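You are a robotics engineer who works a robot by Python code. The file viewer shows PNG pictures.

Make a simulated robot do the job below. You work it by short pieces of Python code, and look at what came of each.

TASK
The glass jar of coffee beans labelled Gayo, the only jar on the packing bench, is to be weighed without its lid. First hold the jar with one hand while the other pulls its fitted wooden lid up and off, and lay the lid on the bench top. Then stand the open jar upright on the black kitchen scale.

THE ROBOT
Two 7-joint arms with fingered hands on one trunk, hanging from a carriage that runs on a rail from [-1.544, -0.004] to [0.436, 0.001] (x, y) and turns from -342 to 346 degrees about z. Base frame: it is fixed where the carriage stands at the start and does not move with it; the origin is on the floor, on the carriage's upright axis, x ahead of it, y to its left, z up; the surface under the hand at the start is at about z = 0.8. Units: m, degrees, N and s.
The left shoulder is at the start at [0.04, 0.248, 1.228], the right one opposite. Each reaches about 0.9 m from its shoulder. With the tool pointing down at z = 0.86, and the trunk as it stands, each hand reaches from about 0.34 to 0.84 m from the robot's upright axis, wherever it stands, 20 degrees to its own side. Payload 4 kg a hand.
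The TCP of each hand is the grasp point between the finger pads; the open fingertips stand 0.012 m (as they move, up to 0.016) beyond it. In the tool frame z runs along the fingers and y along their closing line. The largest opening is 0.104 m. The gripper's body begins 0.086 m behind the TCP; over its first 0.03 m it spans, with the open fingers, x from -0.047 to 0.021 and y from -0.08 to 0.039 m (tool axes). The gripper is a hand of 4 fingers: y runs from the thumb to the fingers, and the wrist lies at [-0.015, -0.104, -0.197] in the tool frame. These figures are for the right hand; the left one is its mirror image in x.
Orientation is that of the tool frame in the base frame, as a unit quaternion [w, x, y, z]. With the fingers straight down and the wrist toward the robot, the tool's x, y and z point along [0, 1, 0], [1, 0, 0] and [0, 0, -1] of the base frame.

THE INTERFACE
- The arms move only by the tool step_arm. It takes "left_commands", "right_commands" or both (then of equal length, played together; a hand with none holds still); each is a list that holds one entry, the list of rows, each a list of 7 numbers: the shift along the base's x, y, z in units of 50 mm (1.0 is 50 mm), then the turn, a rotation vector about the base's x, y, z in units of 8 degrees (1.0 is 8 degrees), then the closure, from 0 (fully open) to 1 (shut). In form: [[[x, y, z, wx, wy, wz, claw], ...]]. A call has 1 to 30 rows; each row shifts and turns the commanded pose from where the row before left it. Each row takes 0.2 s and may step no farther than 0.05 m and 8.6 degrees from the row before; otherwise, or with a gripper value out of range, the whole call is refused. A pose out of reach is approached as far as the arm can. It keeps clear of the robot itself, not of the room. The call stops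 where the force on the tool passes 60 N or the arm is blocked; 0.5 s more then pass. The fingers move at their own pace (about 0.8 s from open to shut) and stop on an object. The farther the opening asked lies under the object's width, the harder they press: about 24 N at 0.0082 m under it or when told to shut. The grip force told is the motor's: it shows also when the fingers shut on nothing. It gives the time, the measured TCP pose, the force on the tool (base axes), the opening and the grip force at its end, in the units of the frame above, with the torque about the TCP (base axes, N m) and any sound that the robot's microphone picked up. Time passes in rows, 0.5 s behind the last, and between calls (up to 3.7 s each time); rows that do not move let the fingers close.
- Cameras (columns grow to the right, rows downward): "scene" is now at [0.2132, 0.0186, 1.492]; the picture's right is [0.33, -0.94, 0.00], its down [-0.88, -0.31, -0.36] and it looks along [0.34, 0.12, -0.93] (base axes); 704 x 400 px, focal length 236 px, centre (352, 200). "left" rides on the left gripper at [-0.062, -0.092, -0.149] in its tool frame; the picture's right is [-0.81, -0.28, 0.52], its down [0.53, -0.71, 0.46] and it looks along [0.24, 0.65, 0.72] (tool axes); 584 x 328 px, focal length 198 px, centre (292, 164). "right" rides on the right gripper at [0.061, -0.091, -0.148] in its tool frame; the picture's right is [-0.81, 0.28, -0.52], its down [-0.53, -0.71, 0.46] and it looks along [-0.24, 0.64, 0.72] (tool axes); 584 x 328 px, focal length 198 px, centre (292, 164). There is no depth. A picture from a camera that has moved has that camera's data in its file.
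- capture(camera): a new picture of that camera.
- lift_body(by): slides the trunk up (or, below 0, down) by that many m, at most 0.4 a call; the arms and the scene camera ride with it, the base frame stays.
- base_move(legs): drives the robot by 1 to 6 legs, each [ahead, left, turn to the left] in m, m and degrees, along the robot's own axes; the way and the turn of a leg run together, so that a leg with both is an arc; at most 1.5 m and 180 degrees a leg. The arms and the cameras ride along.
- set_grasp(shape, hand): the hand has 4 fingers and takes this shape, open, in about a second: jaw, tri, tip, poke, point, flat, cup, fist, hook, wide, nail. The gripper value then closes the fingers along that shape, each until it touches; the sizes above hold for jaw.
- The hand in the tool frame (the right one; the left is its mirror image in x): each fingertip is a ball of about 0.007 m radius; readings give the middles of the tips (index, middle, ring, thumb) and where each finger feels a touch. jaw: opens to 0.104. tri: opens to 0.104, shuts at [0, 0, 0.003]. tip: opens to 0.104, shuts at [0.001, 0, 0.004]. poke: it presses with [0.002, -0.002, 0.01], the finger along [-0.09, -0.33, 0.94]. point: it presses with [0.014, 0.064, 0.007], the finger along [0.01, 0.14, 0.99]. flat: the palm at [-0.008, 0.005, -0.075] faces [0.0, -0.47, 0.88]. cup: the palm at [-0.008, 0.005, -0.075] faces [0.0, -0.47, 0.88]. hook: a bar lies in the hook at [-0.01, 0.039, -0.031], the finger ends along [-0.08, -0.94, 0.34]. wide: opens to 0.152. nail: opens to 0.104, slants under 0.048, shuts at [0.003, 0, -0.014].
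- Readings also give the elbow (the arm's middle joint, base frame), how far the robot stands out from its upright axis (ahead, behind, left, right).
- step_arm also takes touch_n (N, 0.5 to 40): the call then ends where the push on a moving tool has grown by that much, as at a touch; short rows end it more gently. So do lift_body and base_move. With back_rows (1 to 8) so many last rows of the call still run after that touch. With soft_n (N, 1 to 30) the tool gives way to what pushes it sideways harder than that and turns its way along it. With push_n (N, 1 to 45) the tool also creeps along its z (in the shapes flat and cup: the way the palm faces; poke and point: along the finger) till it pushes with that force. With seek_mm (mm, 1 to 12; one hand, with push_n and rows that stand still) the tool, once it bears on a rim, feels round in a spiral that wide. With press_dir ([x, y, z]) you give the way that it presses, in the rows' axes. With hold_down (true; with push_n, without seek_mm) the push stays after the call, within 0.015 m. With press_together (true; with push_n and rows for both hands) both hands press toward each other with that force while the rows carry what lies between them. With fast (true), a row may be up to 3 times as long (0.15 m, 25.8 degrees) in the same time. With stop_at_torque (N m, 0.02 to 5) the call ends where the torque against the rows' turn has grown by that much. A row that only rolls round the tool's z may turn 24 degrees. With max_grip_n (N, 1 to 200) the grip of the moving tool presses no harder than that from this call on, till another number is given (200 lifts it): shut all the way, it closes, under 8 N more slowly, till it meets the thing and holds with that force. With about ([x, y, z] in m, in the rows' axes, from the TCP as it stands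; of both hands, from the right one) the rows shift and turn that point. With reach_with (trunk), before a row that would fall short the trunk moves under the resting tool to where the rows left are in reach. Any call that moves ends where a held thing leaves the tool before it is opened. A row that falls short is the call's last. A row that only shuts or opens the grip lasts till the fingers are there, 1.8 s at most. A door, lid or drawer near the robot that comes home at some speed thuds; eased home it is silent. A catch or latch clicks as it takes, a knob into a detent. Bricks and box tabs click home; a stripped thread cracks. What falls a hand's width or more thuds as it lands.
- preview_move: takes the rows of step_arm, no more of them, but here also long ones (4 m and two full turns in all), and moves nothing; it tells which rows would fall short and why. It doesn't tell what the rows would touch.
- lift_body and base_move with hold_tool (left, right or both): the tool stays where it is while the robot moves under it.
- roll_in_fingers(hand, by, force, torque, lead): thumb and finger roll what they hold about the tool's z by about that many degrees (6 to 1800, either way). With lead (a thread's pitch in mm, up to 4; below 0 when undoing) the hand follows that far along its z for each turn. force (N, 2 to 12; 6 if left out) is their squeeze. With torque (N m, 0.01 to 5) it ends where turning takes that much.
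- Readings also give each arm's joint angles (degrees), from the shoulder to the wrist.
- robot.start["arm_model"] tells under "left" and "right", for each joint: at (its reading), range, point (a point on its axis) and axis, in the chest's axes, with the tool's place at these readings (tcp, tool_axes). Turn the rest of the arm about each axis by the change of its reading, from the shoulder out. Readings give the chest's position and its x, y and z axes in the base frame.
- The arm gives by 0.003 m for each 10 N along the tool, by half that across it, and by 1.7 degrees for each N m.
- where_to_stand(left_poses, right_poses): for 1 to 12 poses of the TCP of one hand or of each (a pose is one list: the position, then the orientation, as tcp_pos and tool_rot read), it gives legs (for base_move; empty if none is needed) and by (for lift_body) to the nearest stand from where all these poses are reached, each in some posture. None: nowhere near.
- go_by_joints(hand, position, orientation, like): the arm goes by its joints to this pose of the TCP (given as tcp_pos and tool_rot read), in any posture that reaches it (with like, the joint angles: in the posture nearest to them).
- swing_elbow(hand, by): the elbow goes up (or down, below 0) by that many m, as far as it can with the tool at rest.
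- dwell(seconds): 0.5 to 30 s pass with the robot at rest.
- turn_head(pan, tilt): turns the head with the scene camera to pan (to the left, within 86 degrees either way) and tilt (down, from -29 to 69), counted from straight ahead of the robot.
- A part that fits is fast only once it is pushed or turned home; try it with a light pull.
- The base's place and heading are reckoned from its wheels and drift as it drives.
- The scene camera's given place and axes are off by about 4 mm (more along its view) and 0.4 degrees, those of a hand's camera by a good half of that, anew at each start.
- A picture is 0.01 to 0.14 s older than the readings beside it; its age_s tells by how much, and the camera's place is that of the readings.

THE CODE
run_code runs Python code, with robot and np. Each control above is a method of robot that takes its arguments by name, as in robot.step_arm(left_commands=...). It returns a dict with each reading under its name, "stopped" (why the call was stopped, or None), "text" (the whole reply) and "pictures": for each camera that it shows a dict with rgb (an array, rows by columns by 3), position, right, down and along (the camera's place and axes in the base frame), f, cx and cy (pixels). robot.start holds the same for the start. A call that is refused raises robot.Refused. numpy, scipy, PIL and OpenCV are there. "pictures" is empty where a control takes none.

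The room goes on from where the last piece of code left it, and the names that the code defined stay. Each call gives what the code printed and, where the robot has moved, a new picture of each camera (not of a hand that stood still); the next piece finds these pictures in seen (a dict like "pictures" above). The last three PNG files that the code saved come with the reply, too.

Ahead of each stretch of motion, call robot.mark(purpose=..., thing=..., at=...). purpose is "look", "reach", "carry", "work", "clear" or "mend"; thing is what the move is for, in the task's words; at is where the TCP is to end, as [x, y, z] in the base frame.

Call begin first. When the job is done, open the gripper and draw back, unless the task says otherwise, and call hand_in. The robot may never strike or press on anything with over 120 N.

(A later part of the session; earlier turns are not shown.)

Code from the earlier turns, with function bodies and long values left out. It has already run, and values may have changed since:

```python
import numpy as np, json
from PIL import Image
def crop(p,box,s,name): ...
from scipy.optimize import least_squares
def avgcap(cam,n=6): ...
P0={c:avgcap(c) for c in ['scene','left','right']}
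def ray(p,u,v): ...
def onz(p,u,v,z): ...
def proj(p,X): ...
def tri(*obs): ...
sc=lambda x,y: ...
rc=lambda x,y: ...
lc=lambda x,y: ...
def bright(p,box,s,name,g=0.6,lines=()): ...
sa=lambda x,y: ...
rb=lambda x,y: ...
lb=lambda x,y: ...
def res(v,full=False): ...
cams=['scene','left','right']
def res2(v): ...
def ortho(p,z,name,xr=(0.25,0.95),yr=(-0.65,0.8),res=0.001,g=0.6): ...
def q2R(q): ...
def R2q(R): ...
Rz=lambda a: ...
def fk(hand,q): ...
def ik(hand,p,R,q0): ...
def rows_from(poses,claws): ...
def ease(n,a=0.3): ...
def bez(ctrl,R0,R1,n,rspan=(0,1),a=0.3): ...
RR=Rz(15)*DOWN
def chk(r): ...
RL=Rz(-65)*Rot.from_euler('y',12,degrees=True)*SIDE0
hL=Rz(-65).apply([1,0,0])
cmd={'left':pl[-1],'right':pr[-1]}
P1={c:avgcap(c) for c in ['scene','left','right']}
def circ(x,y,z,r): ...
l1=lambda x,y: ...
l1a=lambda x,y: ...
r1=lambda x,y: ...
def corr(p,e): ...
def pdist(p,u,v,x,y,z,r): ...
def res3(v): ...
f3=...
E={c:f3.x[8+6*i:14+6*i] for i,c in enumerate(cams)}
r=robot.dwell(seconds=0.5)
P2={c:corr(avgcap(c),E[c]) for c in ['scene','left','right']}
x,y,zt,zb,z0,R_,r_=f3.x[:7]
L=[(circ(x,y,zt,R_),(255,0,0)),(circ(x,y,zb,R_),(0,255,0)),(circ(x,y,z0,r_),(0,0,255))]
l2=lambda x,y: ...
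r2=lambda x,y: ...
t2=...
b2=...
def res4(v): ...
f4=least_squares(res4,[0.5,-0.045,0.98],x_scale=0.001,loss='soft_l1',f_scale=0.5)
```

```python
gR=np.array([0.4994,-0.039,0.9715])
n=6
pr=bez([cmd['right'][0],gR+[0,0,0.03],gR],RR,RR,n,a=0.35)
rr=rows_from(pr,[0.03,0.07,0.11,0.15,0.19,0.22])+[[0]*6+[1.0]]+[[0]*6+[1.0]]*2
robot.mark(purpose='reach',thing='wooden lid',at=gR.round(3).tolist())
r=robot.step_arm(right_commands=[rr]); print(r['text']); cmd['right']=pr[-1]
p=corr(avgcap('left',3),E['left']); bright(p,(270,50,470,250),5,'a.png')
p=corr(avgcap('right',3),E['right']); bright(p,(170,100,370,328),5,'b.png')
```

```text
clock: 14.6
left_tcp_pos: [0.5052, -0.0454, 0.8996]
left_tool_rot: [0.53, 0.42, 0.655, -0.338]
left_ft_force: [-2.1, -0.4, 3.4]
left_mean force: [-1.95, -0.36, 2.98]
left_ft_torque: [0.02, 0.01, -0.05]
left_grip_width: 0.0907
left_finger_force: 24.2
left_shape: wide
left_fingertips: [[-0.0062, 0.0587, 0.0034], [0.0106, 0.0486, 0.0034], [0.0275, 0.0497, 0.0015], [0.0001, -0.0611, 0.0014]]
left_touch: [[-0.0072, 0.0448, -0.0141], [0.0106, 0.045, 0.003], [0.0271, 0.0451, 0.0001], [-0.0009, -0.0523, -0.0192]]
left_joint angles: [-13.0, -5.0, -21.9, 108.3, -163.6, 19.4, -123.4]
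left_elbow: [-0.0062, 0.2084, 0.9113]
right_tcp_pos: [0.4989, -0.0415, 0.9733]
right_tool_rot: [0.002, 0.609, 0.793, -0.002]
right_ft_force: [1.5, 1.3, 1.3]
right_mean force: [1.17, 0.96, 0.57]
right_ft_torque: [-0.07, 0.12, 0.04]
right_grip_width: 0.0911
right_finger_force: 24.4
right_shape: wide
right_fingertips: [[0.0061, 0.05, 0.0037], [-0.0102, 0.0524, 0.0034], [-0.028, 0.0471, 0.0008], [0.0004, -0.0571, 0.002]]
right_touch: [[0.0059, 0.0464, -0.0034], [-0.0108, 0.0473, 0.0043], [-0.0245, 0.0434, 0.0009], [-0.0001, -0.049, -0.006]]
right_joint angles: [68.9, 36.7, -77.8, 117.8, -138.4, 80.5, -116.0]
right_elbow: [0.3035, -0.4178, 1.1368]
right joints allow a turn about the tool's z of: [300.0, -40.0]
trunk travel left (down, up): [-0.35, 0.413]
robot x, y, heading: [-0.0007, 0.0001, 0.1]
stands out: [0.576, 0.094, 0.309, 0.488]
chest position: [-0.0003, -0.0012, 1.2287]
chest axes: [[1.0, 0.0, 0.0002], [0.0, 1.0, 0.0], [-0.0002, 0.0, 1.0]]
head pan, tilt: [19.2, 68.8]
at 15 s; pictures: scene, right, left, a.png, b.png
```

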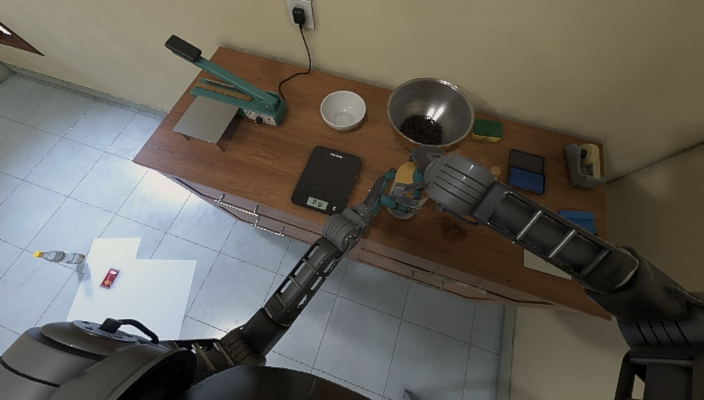

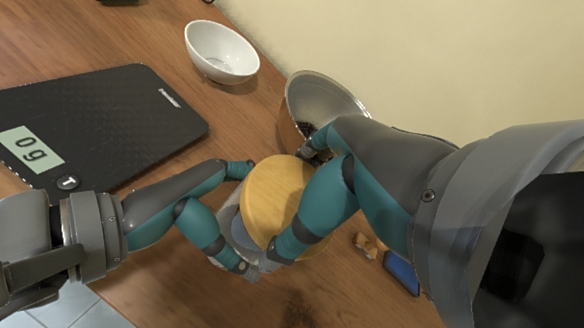

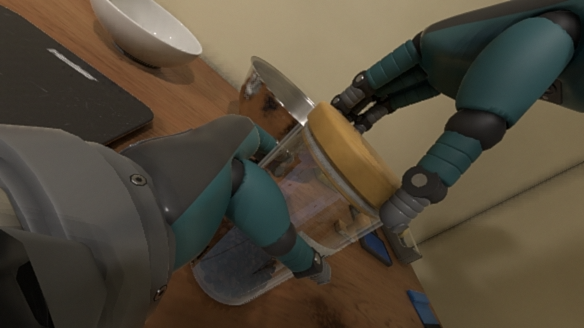

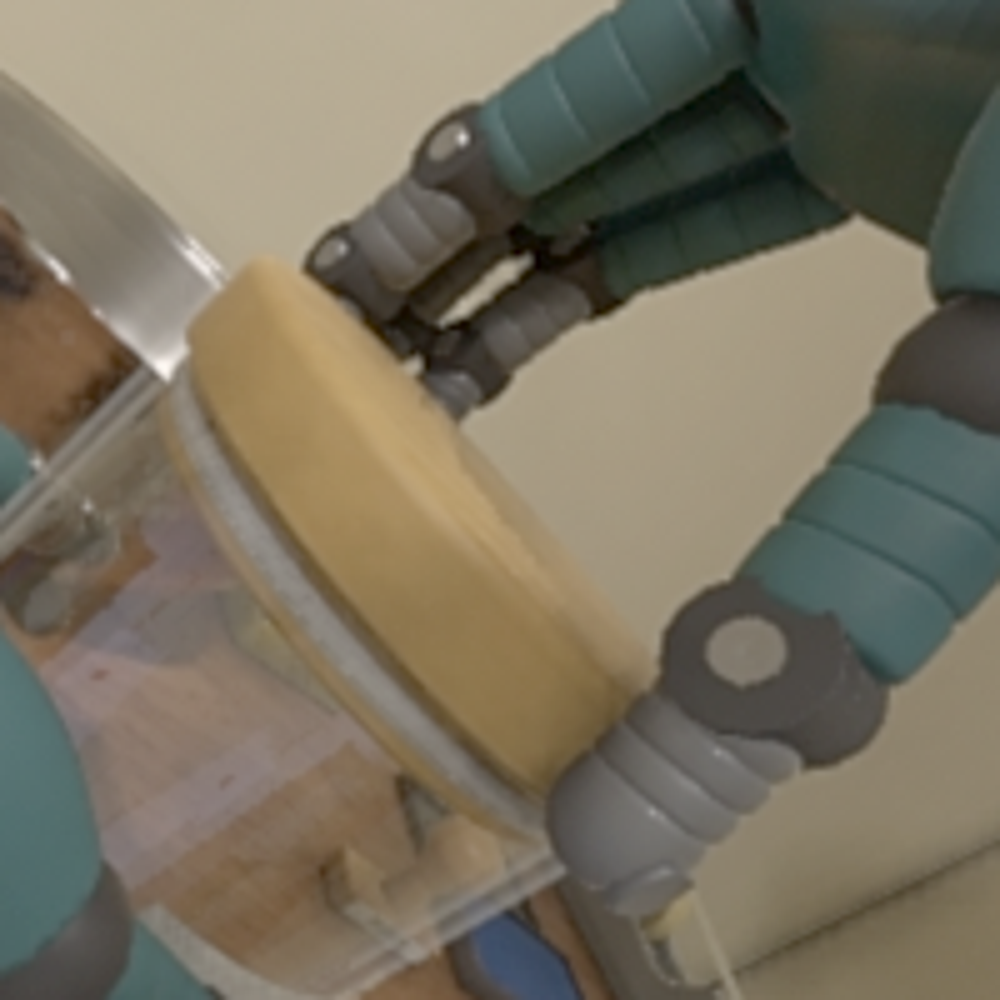

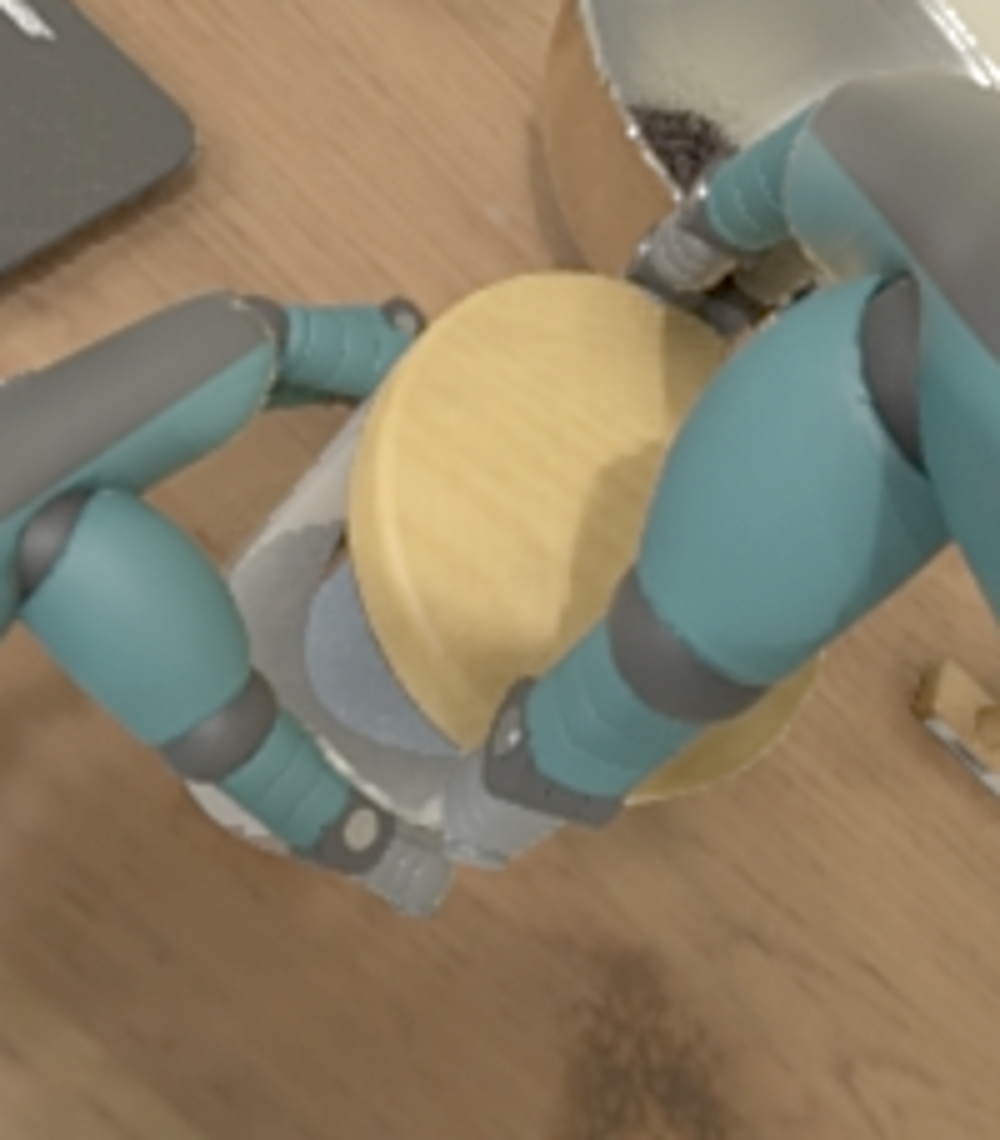

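```python
dz=[0.002,0.002,0.0025,0.0025,0.003,0.003,0.004,0.005,0.006,0.006]
rr=[[0,0,d/0.05,0,0,0,1.0] for d in dz]
tgt=cmd['right'][0]+[0,0,sum(dz)]
robot.mark(purpose='work',thing='wooden lid',at=tgt.round(3).tolist())
r=robot.step_arm(right_commands=[rr]); print(r['text']); cmd['right']=(tgt,RR)
p=corr(avgcap('left',3),E['left']); bright(p,(180,20,500,328),3,'a.png',lines=[(circ(0.4997,-0.044,0.9643,0.05),(0,255,0)),(circ(0.4997,-0.044,0.8006,0.05),(0,0,255))])
```

```text
clock: 17.0
left_tcp_pos: [0.5052, -0.0451, 0.8994]
left_tool_rot: [0.529, 0.419, 0.656, -0.338]
left_ft_force: [-1.4, 0.3, 2.5]
left_ft_torque: [0.04, 0.07, 0.01]
left_grip_width: 0.0908
left_finger_force: 23.7
left_shape: wide
left_fingertips: [[-0.0065, 0.0568, 0.0039], [0.0106, 0.0486, 0.0034], [0.0275, 0.0497, 0.0015], [0.0008, -0.0598, 0.0001]]
left_touch: [[-0.0084, 0.0445, -0.0134], [0.0109, 0.0447, 0.0042], [0.0266, 0.0453, 0.0001], [-0.0015, -0.0511, -0.0194]]
left_joint angles: [-13.0, -5.1, -21.8, 108.4, -163.7, 19.6, -123.4]
left_elbow: [-0.0055, 0.2091, 0.9093]
right_tcp_pos: [0.4987, -0.041, 1.0075]
right_tool_rot: [0.003, 0.61, 0.793, -0.001]
right_ft_force: [-0.4, -0.4, -1.4]
right_ft_torque: [-0.03, 0.0, 0.02]
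right_grip_width: 0.0968
right_finger_force: 23.9
right_shape: wide
right_fingertips: [[0.0061, 0.05, 0.0037], [-0.0102, 0.0524, 0.0034], [-0.028, 0.0471, 0.0008], [-0.0007, -0.0573, 0.0012]]
right_touch: [[0.0052, 0.047, -0.0004], [-0.0106, 0.0468, 0.0043], [-0.0252, 0.0433, -0.0002], [-0.0013, -0.0499, -0.0076]]
right_joint angles: [72.0, 36.4, -75.5, 118.5, -134.5, 83.4, -116.7]
right_elbow: [0.3096, -0.4175, 1.147]
right joints allow a turn about the tool's z of: [310.0, -40.0]
trunk travel left (down, up): [-0.35, 0.413]
robot x, y, heading: [-0.0007, 0.0001, 0.1]
stands out: [0.576, 0.094, 0.309, 0.488]
chest position: [-0.0006, -0.0012, 1.2286]
chest axes: [[1.0, 0.0, -0.0001], [0.0, 1.0, 0.0], [0.0001, 0.0, 1.0]]
head pan, tilt: [19.2, 68.8]
heard: pop
at 17 s; pictures: scene, right, a.png
```

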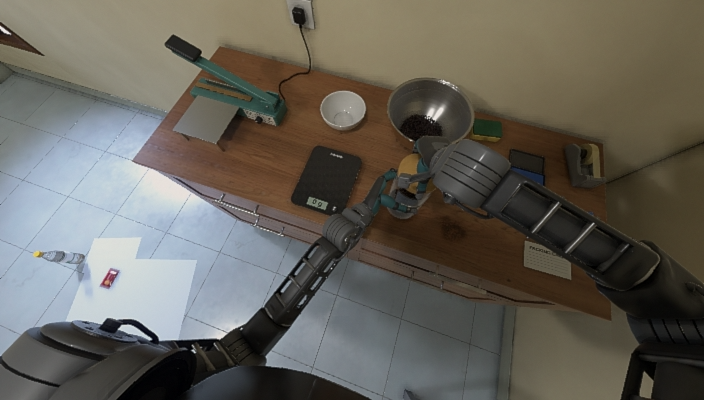

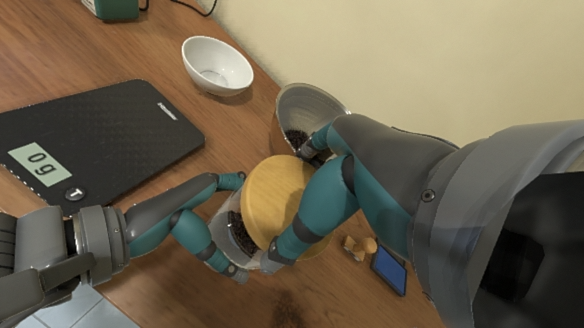

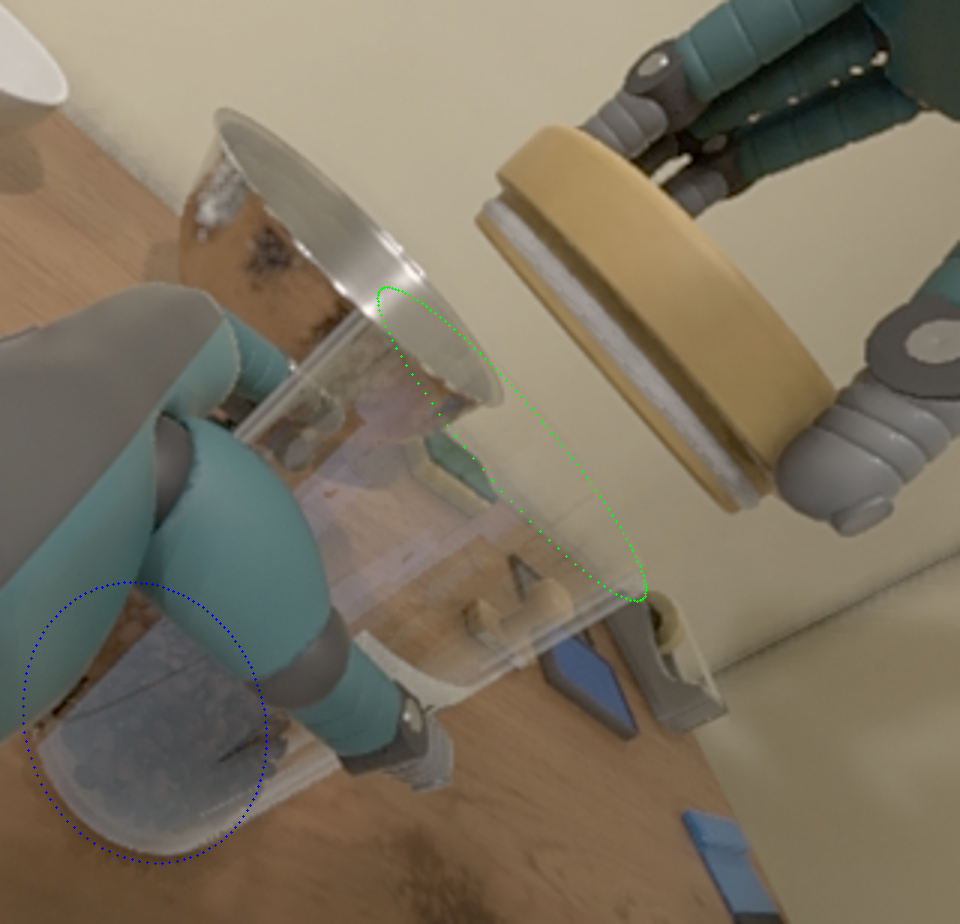

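```python
ps=corr(avgcap('scene',3),E['scene'])
bright(ps,(470,120,704,400),4,'a.png')
for uv in [(512,390),(515,340),(517,315)]: print('floor',onz(ps,*uv,0.0).round(3))
for uv in [(611,318),(605,150)]: print('bench',onz(ps,*uv,0.8).round(3))
lidT=np.array([0.535,-0.29,0.832])
c0=cmd['right'][0]
n=15
pr=bez([c0,c0+[0.005,-0.12,0.03],[0.535,-0.29,1.0],lidT],RR,RR,n,a=0.25)
rr=rows_from(pr,[1]*n); print(chk(rr))
print(robot.preview_move(right_commands=[rr])['text'])
q=np.array(r['right_joint angles'])
for p,R in pr:
    q,e=ik('right',p,R,q); pts=fk('right',q)[2]; print(p.round(3),q.round(0),round(e,1),pts[3].round(2),pts[5].round(2))
```

```text
floor [ 0.027 -0.915  0.   ]
floor [ 0.263 -0.909 -0.   ]
floor [ 0.394 -0.909  0.   ]
bench [ 0.369 -0.645  0.8  ]
bench [ 0.915 -0.651  0.8  ]
(np.float64(29.9), np.float64(0.0))
every row is in reach
right fingertips at the last pose, as now bent (base frame): [[0.581, -0.272, 0.828], [0.588, -0.288, 0.828], [0.588, -0.305, 0.832], [0.48, -0.306, 0.83]]
[ 0.499 -0.039  1.008] [  72.   36.  -75.  118. -134.   83. -117.] 0.0 [ 0.31 -0.42  1.15] [ 0.4  -0.08  1.2 ]
[ 0.5   -0.047  1.009] [  72.   38.  -75.  119. -134.   83. -117.] 0.0 [ 0.3  -0.42  1.15] [ 0.4  -0.09  1.21]
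[ 0.501 -0.063  1.013] [  72.   40.  -74.  120. -132.   82. -119.] 0.0 [ 0.3  -0.44  1.15] [ 0.4  -0.1   1.21]
[ 0.503 -0.087  1.016] [  72.   44.  -73.  121. -131.   81. -121.] 0.0 [ 0.28 -0.45  1.16] [ 0.41 -0.13  1.21]
[ 0.506 -0.117  1.017] [  71.   49.  -72.  123. -129.   78. -124.] 0.0 [ 0.26 -0.48  1.16] [ 0.41 -0.16  1.21]
[ 0.509 -0.147  1.014] [  70.   54.  -71.  123. -127.   75. -127.] 0.0 [ 0.24 -0.49  1.17] [ 0.41 -0.19  1.21]
[ 0.514 -0.176  1.008] [  69.   59.  -71.  123. -126.   72. -130.] 0.0 [ 0.22 -0.51  1.17] [ 0.42 -0.22  1.21]
[ 0.518 -0.203  0.997] [  68.   63.  -71.  122. -125.   68. -133.] 0.0 [ 0.21 -0.52  1.17] [ 0.42 -0.24  1.19]
[ 0.522 -0.228  0.982] [  66.   66.  -71.  121. -124.   64. -136.] 0.0 [ 0.19 -0.53  1.17] [ 0.43 -0.27  1.18]
[ 0.526 -0.249  0.961] [  64.   68.  -72.  119. -125.   59. -139.] 0.0 [ 0.18 -0.54  1.17] [ 0.43 -0.29  1.16]
[ 0.53  -0.266  0.937] [  62.   69.  -74.  117. -126.   55. -140.] 0.0 [ 0.17 -0.54  1.17] [ 0.43 -0.31  1.13]
[ 0.532 -0.278  0.91 ] [  60.   69.  -75.  114. -127.   51. -141.] 0.0 [ 0.17 -0.54  1.16] [ 0.44 -0.32  1.11]
[ 0.534 -0.286  0.881] [  57.   69.  -76.  112. -130.   47. -141.] 0.0 [ 0.17 -0.54  1.16] [ 0.44 -0.33  1.08]
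[ 0.535 -0.289  0.857] [  55.   68.  -77.  109. -132.   45. -141.] 0.0 [ 0.17 -0.54  1.15] [ 0.44 -0.33  1.05]
[ 0.535 -0.29   0.84 ] [  54.   67.  -78.  108. -134.   43. -140.] 0.0 [ 0.17 -0.54  1.14] [ 0.44 -0.33  1.04]
[ 0.535 -0.29   0.832] [  54.   66.  -78.  107. -135.   42. -140.] 0.0 [ 0.17 -0.53  1.14] [ 0.44 -0.33  1.03]
at 17 s; pictures: scene, a.png
```

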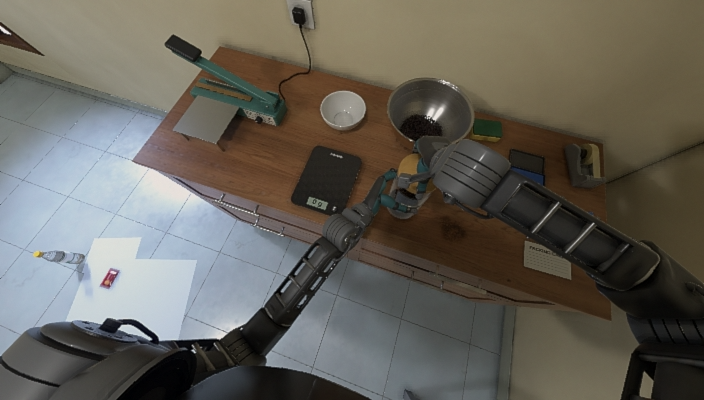

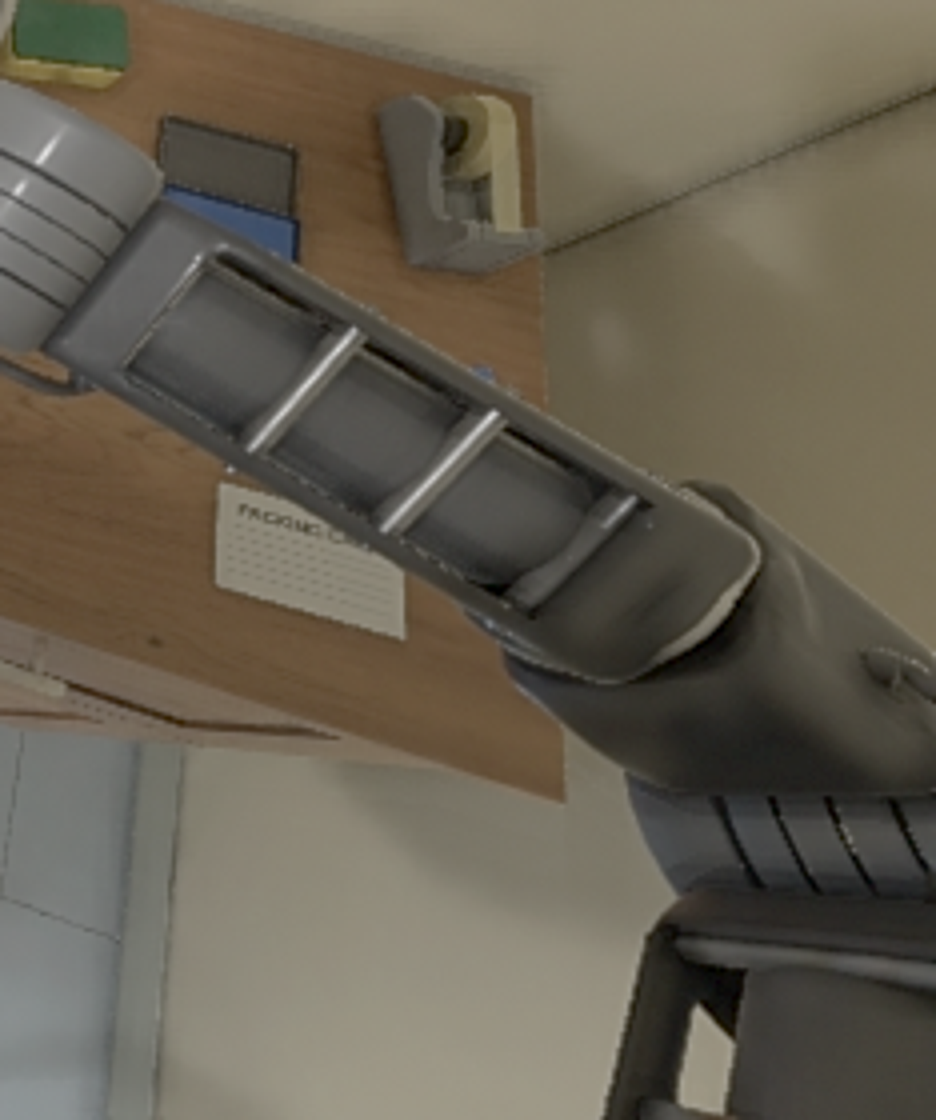

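```python
robot.mark(purpose='carry',thing='wooden lid',at=[0.535,-0.29,0.819])
r=robot.step_arm(right_commands=[rr]); cmd['right']=pr[-1]
print(r['stopped'],r['right_tcp_pos'],r['right_ft_force'],r['right_touch'])
assert r['stopped'] is None
r=robot.step_arm(right_commands=[[[0,0,-d/0.05,0,0,0,1.0] for d in [0.004,0.004,0.003,0.002,0.002,0.002,0.002,0.002,0.002]]],touch_n=3.5); print(r['text'])
```

```text
None [0.5345, -0.2901, 0.8334] [0.4, -0.6, -0.3] [[0.0055, 0.0468, 0.0013], [-0.0103, 0.0473, 0.0044], [-0.0246, 0.0428, -0.0003], [-0.001, -0.05, -0.006]]
clock: 22.4
left_tcp_pos: [0.5053, -0.045, 0.8995]
left_tool_rot: [0.529, 0.42, 0.655, -0.338]
left_ft_force: [-0.3, 0.4, 1.1]
left_ft_torque: [-0.01, -0.06, -0.04]
left_grip_width: 0.0908
left_finger_force: 24.2
left_shape: wide
left_fingertips: [[-0.0059, 0.0571, 0.0031], [0.0106, 0.0486, 0.0034], [0.0275, 0.0497, 0.0015], [0.0008, -0.0598, 0.0001]]
left_touch: [[-0.0073, 0.046, -0.0129], [0.0107, 0.0444, 0.0038], [0.0273, 0.0446, 0.0016], [-0.001, -0.0509, -0.0185]]
left_joint angles: [-13.0, -5.0, -21.9, 108.3, -163.7, 19.4, -123.4]
left_elbow: [-0.0048, 0.2077, 0.9076]
right_tcp_pos: [0.5342, -0.2917, 0.8192]
right_tool_rot: [0.003, 0.61, 0.793, -0.003]
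right_ft_force: [-0.7, 0.5, 0.5]
right_ft_torque: [-0.03, 0.0, -0.04]
right_grip_width: 0.0967
right_finger_force: 24.1
right_shape: wide
right_fingertips: [[0.0061, 0.05, 0.0037], [-0.0115, 0.0511, 0.0039], [-0.0277, 0.0473, 0.0013], [-0.0004, -0.0571, 0.0021]]
right_touch: [[0.0049, 0.0473, 0.001], [-0.0104, 0.0464, 0.004], [-0.0251, 0.0424, 0.0009], [0.0007, -0.0493, -0.0067]]
right_joint angles: [51.2, 65.4, -77.2, 105.6, -136.5, 41.5, -139.2]
right_elbow: [0.1715, -0.5321, 1.1342]
right joints allow a turn about the tool's z of: [340.0, -10.0]
trunk travel left (down, up): [-0.351, 0.412]
robot x, y, heading: [-0.0007, 0.0001, 0.1]
stands out: [0.612, 0.094, 0.309, 0.604]
chest position: [-0.0004, -0.0012, 1.2286]
chest axes: [[1.0, 0.0, 0.0001], [0.0, 1.0, 0.0], [-0.0001, 0.0, 1.0]]
head pan, tilt: [19.2, 68.8]
stopped in row 7 (right hand): the force on the tool changed by as much as was asked; the commanded pose now lies on the row's line, as far along as the tool got
at 22 s; pictures: scene, right
```

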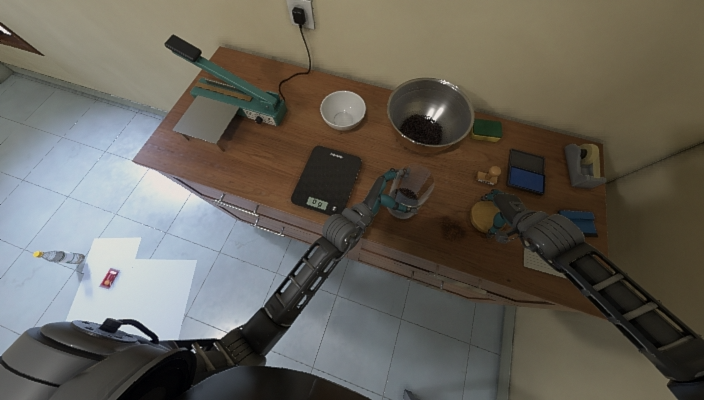

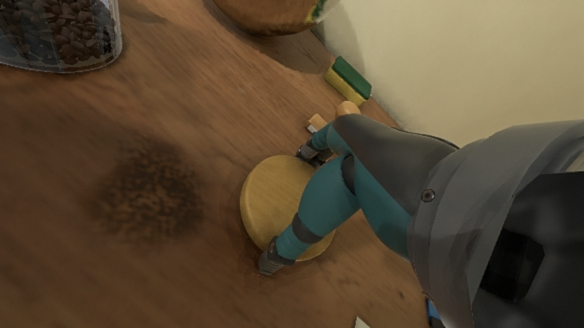

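```python
c0=np.array(r['right_tcp_pos']); up=c0+[-0.03,0,0.17]
n=8
pr=bez([c0,c0+[0,0,0.11],up],RR,RR,n,a=0.35)
rr=[[0]*6+[0.17]]+rows_from(pr,[0.17]*3+[0.1,0.0,0,0,0])
robot.mark(purpose='clear',thing='wooden lid',at=up.round(3).tolist())
r=robot.step_arm(right_commands=[rr]); print(r['text'])
P3={c:corr(avgcap(c),E[c]) for c in cams}
im=ortho(P3['scene'],0.822,None,xr=(0.33,0.7),yr=(0.03,0.36),res=0.0005)
im2=ortho(corr(P0['left'],E['left']),0.822,None,xr=(0.33,0.7),yr=(0.03,0.36),res=0.0005)
Image.fromarray(np.hstack([im,im2])).save('a.png')
bright(P3['scene'],(370,145,530,260),7,'b.png')
```

```text
clock: 25.4
left_tcp_pos: [0.5051, -0.045, 0.8994]
left_tool_rot: [0.53, 0.42, 0.655, -0.337]
left_ft_force: [0.7, 0.4, -0.1]
left_ft_torque: [-0.03, -0.08, -0.03]
left_grip_width: 0.0898
left_finger_force: 23.5
left_shape: wide
left_fingertips: [[-0.0066, 0.054, 0.004], [0.0116, 0.0501, 0.0037], [0.0275, 0.0497, 0.0015], [-0.0006, -0.0589, 0.0004]]
left_touch: [[-0.0076, 0.0454, -0.0133], [0.0112, 0.0447, 0.0043], [0.0268, 0.0457, 0.0009], [-0.0026, -0.0511, -0.0175]]
left_joint angles: [-12.9, -4.9, -21.9, 108.3, -163.6, 19.3, -123.4]
left_elbow: [-0.0048, 0.2077, 0.9076]
right_tcp_pos: [0.503, -0.2926, 0.9884]
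right_tool_rot: [0.004, 0.61, 0.793, -0.002]
right_ft_force: [-0.1, -0.2, -0.7]
right_ft_torque: [0.03, 0.03, -0.01]
right_grip_width: 0.1515
right_finger_force: 0.1
right_shape: wide
right_fingertips: [[0.0056, 0.0829, -0.0144], [-0.0114, 0.0829, -0.0132], [-0.0279, 0.0836, -0.016], [-0.0005, -0.0832, -0.0159]]
right_joint angles: [62.6, 77.1, -67.8, 122.9, -118.5, 58.0, -144.1]
right_elbow: [0.1364, -0.5557, 1.1931]
right joints allow a turn about the tool's z of: [330.0, -10.0]
trunk travel left (down, up): [-0.351, 0.412]
robot x, y, heading: [-0.0007, 0.0001, 0.1]
stands out: [0.602, 0.094, 0.309, 0.631]
chest position: [-0.0006, -0.0013, 1.2286]
chest axes: [[1.0, 0.0, -0.0001], [0.0, 1.0, -0.0001], [0.0001, 0.0001, 1.0]]
head pan, tilt: [19.2, 68.8]
at 25 s; pictures: scene, right, a.png, b.png
```

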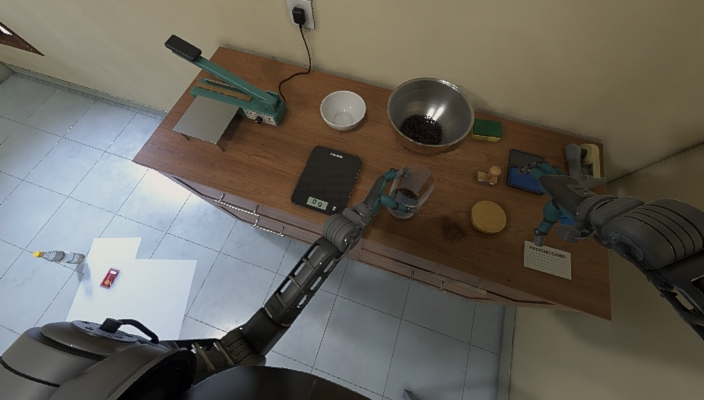

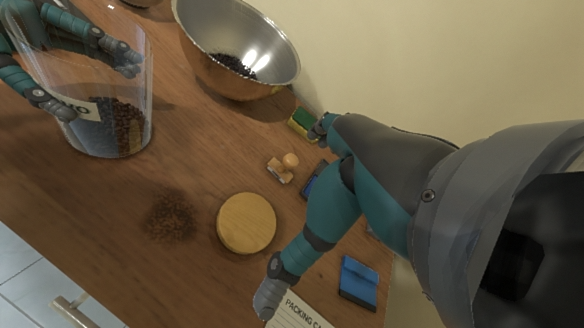

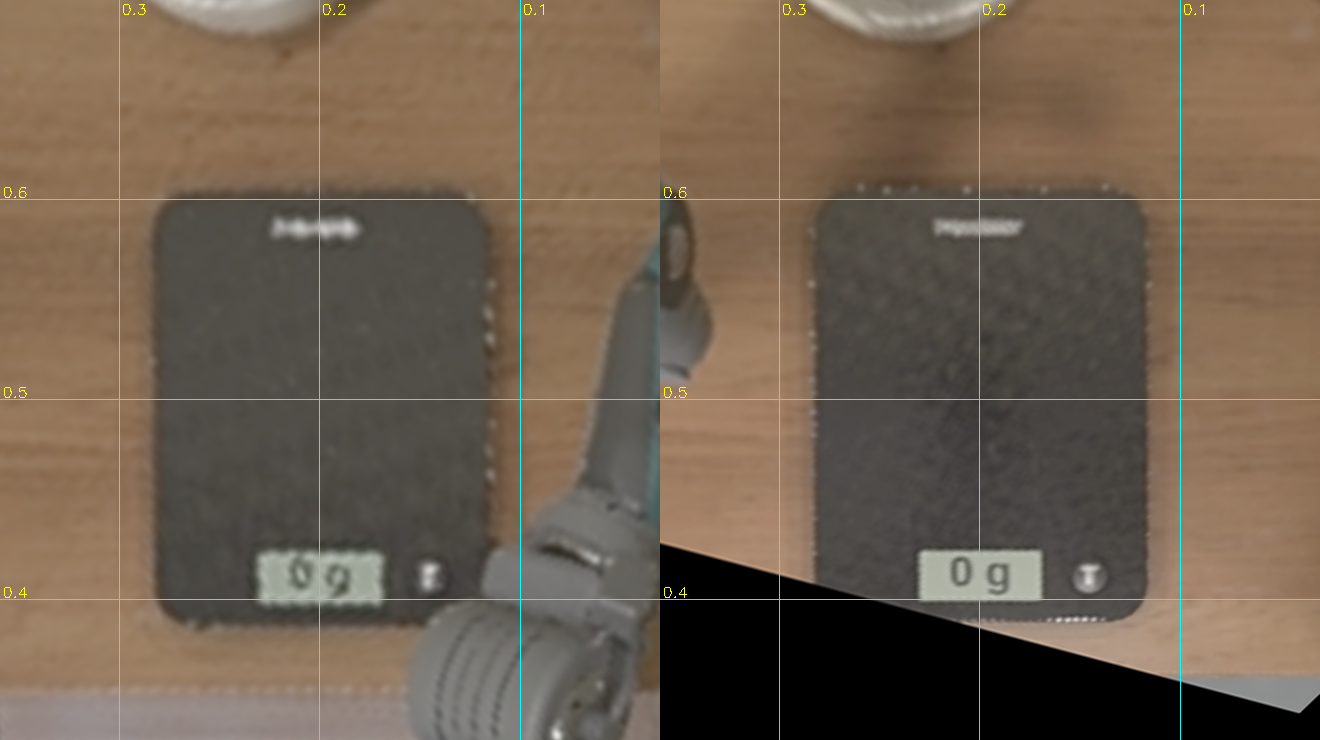

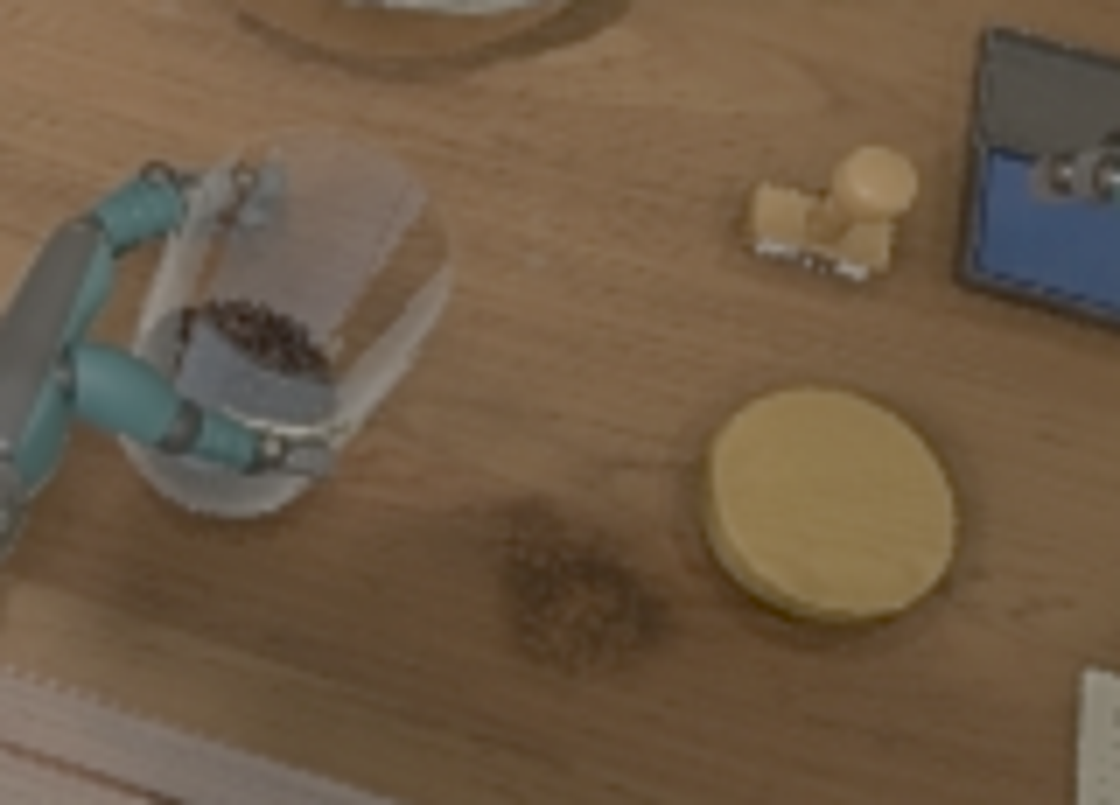

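```python
views=[corr(P0['left'],E['left']),corr(P1['right'],E['right']),P2['left']]
ims=[]
for p in views:
    ims.append(ortho(p,0.822,None,xr=(0.53,0.63),yr=(0.09,0.31),res=0.0002))
Image.fromarray(np.vstack(ims)).save('a.png')
c0=cmd['left'][0]; shift=np.array([0.005,0.244,0])
over=c0+shift+[0,0,0.036]
n=15
pl=bez([c0,c0+[0,0,0.09],c0+0.3*shift+[0,0,0.07],c0+shift+[0,0,0.09],over],RL,RL,n,a=0.3)
rl=rows_from(pl,[1]*n); print(chk(rl))
for p,R in pl: print((p-c0).round(3))
more=rows_from([pl[-1],(over-[0,0,0.015],RL),(over-[0,0,0.015]-0.11*hL,RL),(over+[0,0,0.08]-0.16*hL,RL)],[1]*3)
print(robot.preview_move(left_commands=[rl+more])['text'])
```

```text
(np.float64(25.6), np.float64(0.0))
[0. 0. 0.]
[0.    0.    0.007]
[0.    0.002 0.019]
[0.    0.007 0.036]
[0.    0.023 0.054]
[0.001 0.046 0.065]
[0.001 0.07  0.07 ]
[0.002 0.096 0.073]
[0.002 0.121 0.074]
[0.003 0.147 0.074]
[0.004 0.172 0.072]
[0.004 0.198 0.068]
[0.005 0.22  0.062]
[0.005 0.236 0.053]
[0.005 0.243 0.043]
[0.005 0.244 0.036]
every row is in reach
left fingertips at the last pose, as now bent (base frame): [[0.492, 0.361, 1.022], [0.487, 0.363, 1.004], [0.485, 0.369, 0.989], [0.388, 0.318, 1.015]]
at 25 s; pictures: scene, a.png
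```

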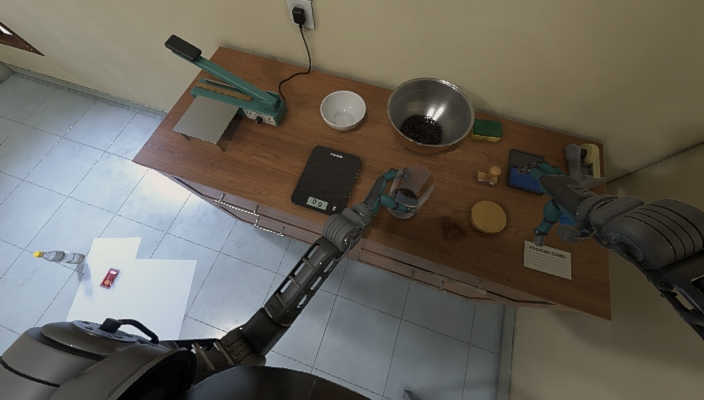

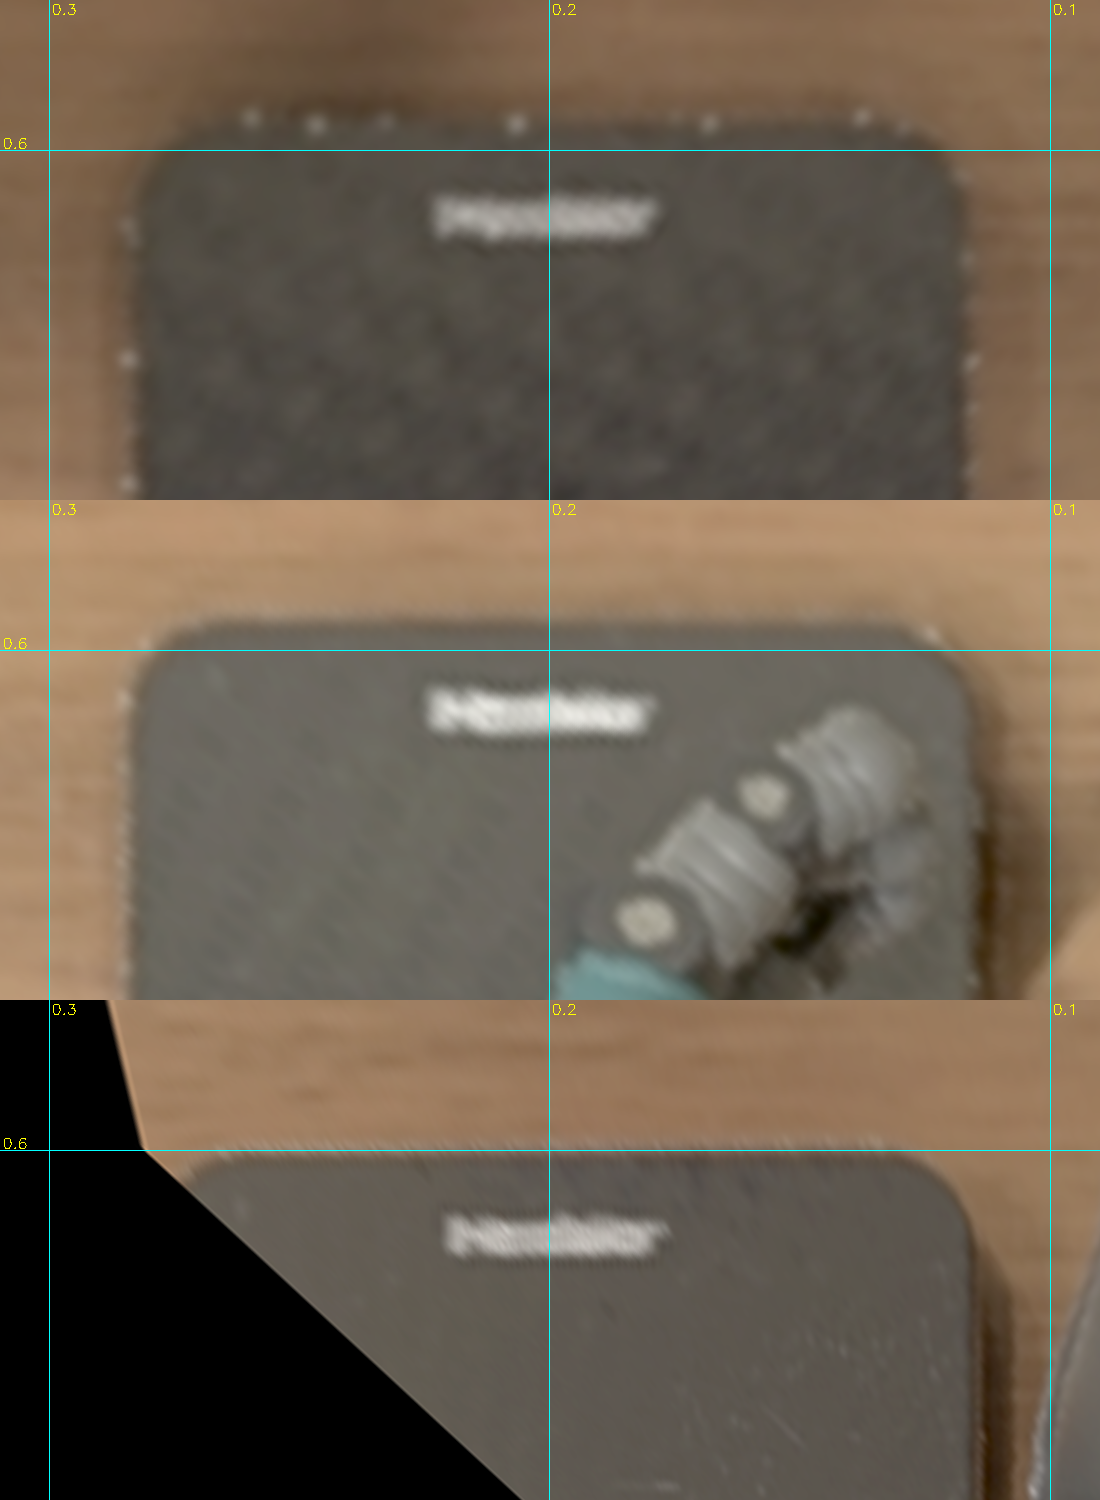

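```python
robot.mark(purpose='carry',thing='open glass jar of coffee beans',at=(c0+shift+[0,0,0.02]).round(3).tolist())
r=robot.step_arm(left_commands=[rl]); print(r['text']); cmd['left']=pl[-1]
P4={c:corr(avgcap(c,3),E[c]) for c in cams}
Jn=np.array([0.5047,0.2]); dzj=r['left_tcp_pos'][2]-0.8994
L=[(circ(*Jn,0.9643+dzj,0.05),(0,255,0)),(circ(*Jn,0.8006+dzj,0.05),(0,0,255))]
bright(P4['left'],(180,20,500,328),3,'a.png',lines=L)
bright(P4['scene'],(270,100,400,230),8,'b.png',lines=L)
```

```text
clock: 28.7
left_tcp_pos: [0.5085, 0.199, 0.9352]
left_tool_rot: [0.53, 0.42, 0.655, -0.338]
left_ft_force: [-0.1, -0.2, -4.0]
left_ft_torque: [0.03, -0.01, -0.01]
left_grip_width: 0.0908
left_finger_force: 24.0
left_shape: wide
left_fingertips: [[-0.0062, 0.0567, 0.0048], [0.0116, 0.0501, 0.0037], [0.0278, 0.05, 0.001], [0.0008, -0.0587, 0.0005]]
left_touch: [[-0.0075, 0.0457, -0.0116], [0.0118, 0.0445, 0.0042], [0.0279, 0.0452, 0.0016], [-0.0004, -0.0509, -0.0184]]
left_joint angles: [-16.5, 37.0, -5.8, 117.6, -117.8, 14.3, -126.9]
left_elbow: [-0.0045, 0.4407, 0.9711]
right_tcp_pos: [0.5031, -0.2925, 0.988]
right_tool_rot: [0.003, 0.61, 0.793, -0.001]
right_ft_force: [0.3, -0.3, 0.3]
right_ft_torque: [-0.01, -0.02, 0.0]
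right_grip_width: 0.1515
right_finger_force: 0.1
right_shape: wide
right_fingertips: [[0.0056, 0.0829, -0.0144], [-0.0114, 0.0829, -0.0132], [-0.0279, 0.0836, -0.016], [-0.0005, -0.0832, -0.0159]]
right_joint angles: [62.6, 77.0, -67.8, 122.8, -118.4, 58.0, -144.1]
right_elbow: [0.134, -0.5587, 1.1917]
left joints allow a turn about the tool's z of: [130.0, -340.0]
trunk travel left (down, up): [-0.351, 0.412]
robot x, y, heading: [-0.0007, 0.0001, 0.1]
stands out: [0.602, 0.094, 0.519, 0.631]
chest position: [-0.0008, 0.0, 1.2285]
chest axes: [[1.0, 0.0, -0.0003], [0.0, 1.0, -0.0001], [0.0003, 0.0001, 1.0]]
head pan, tilt: [19.2, 68.8]
at 29 s; pictures: scene, left, a.png, b.png
```

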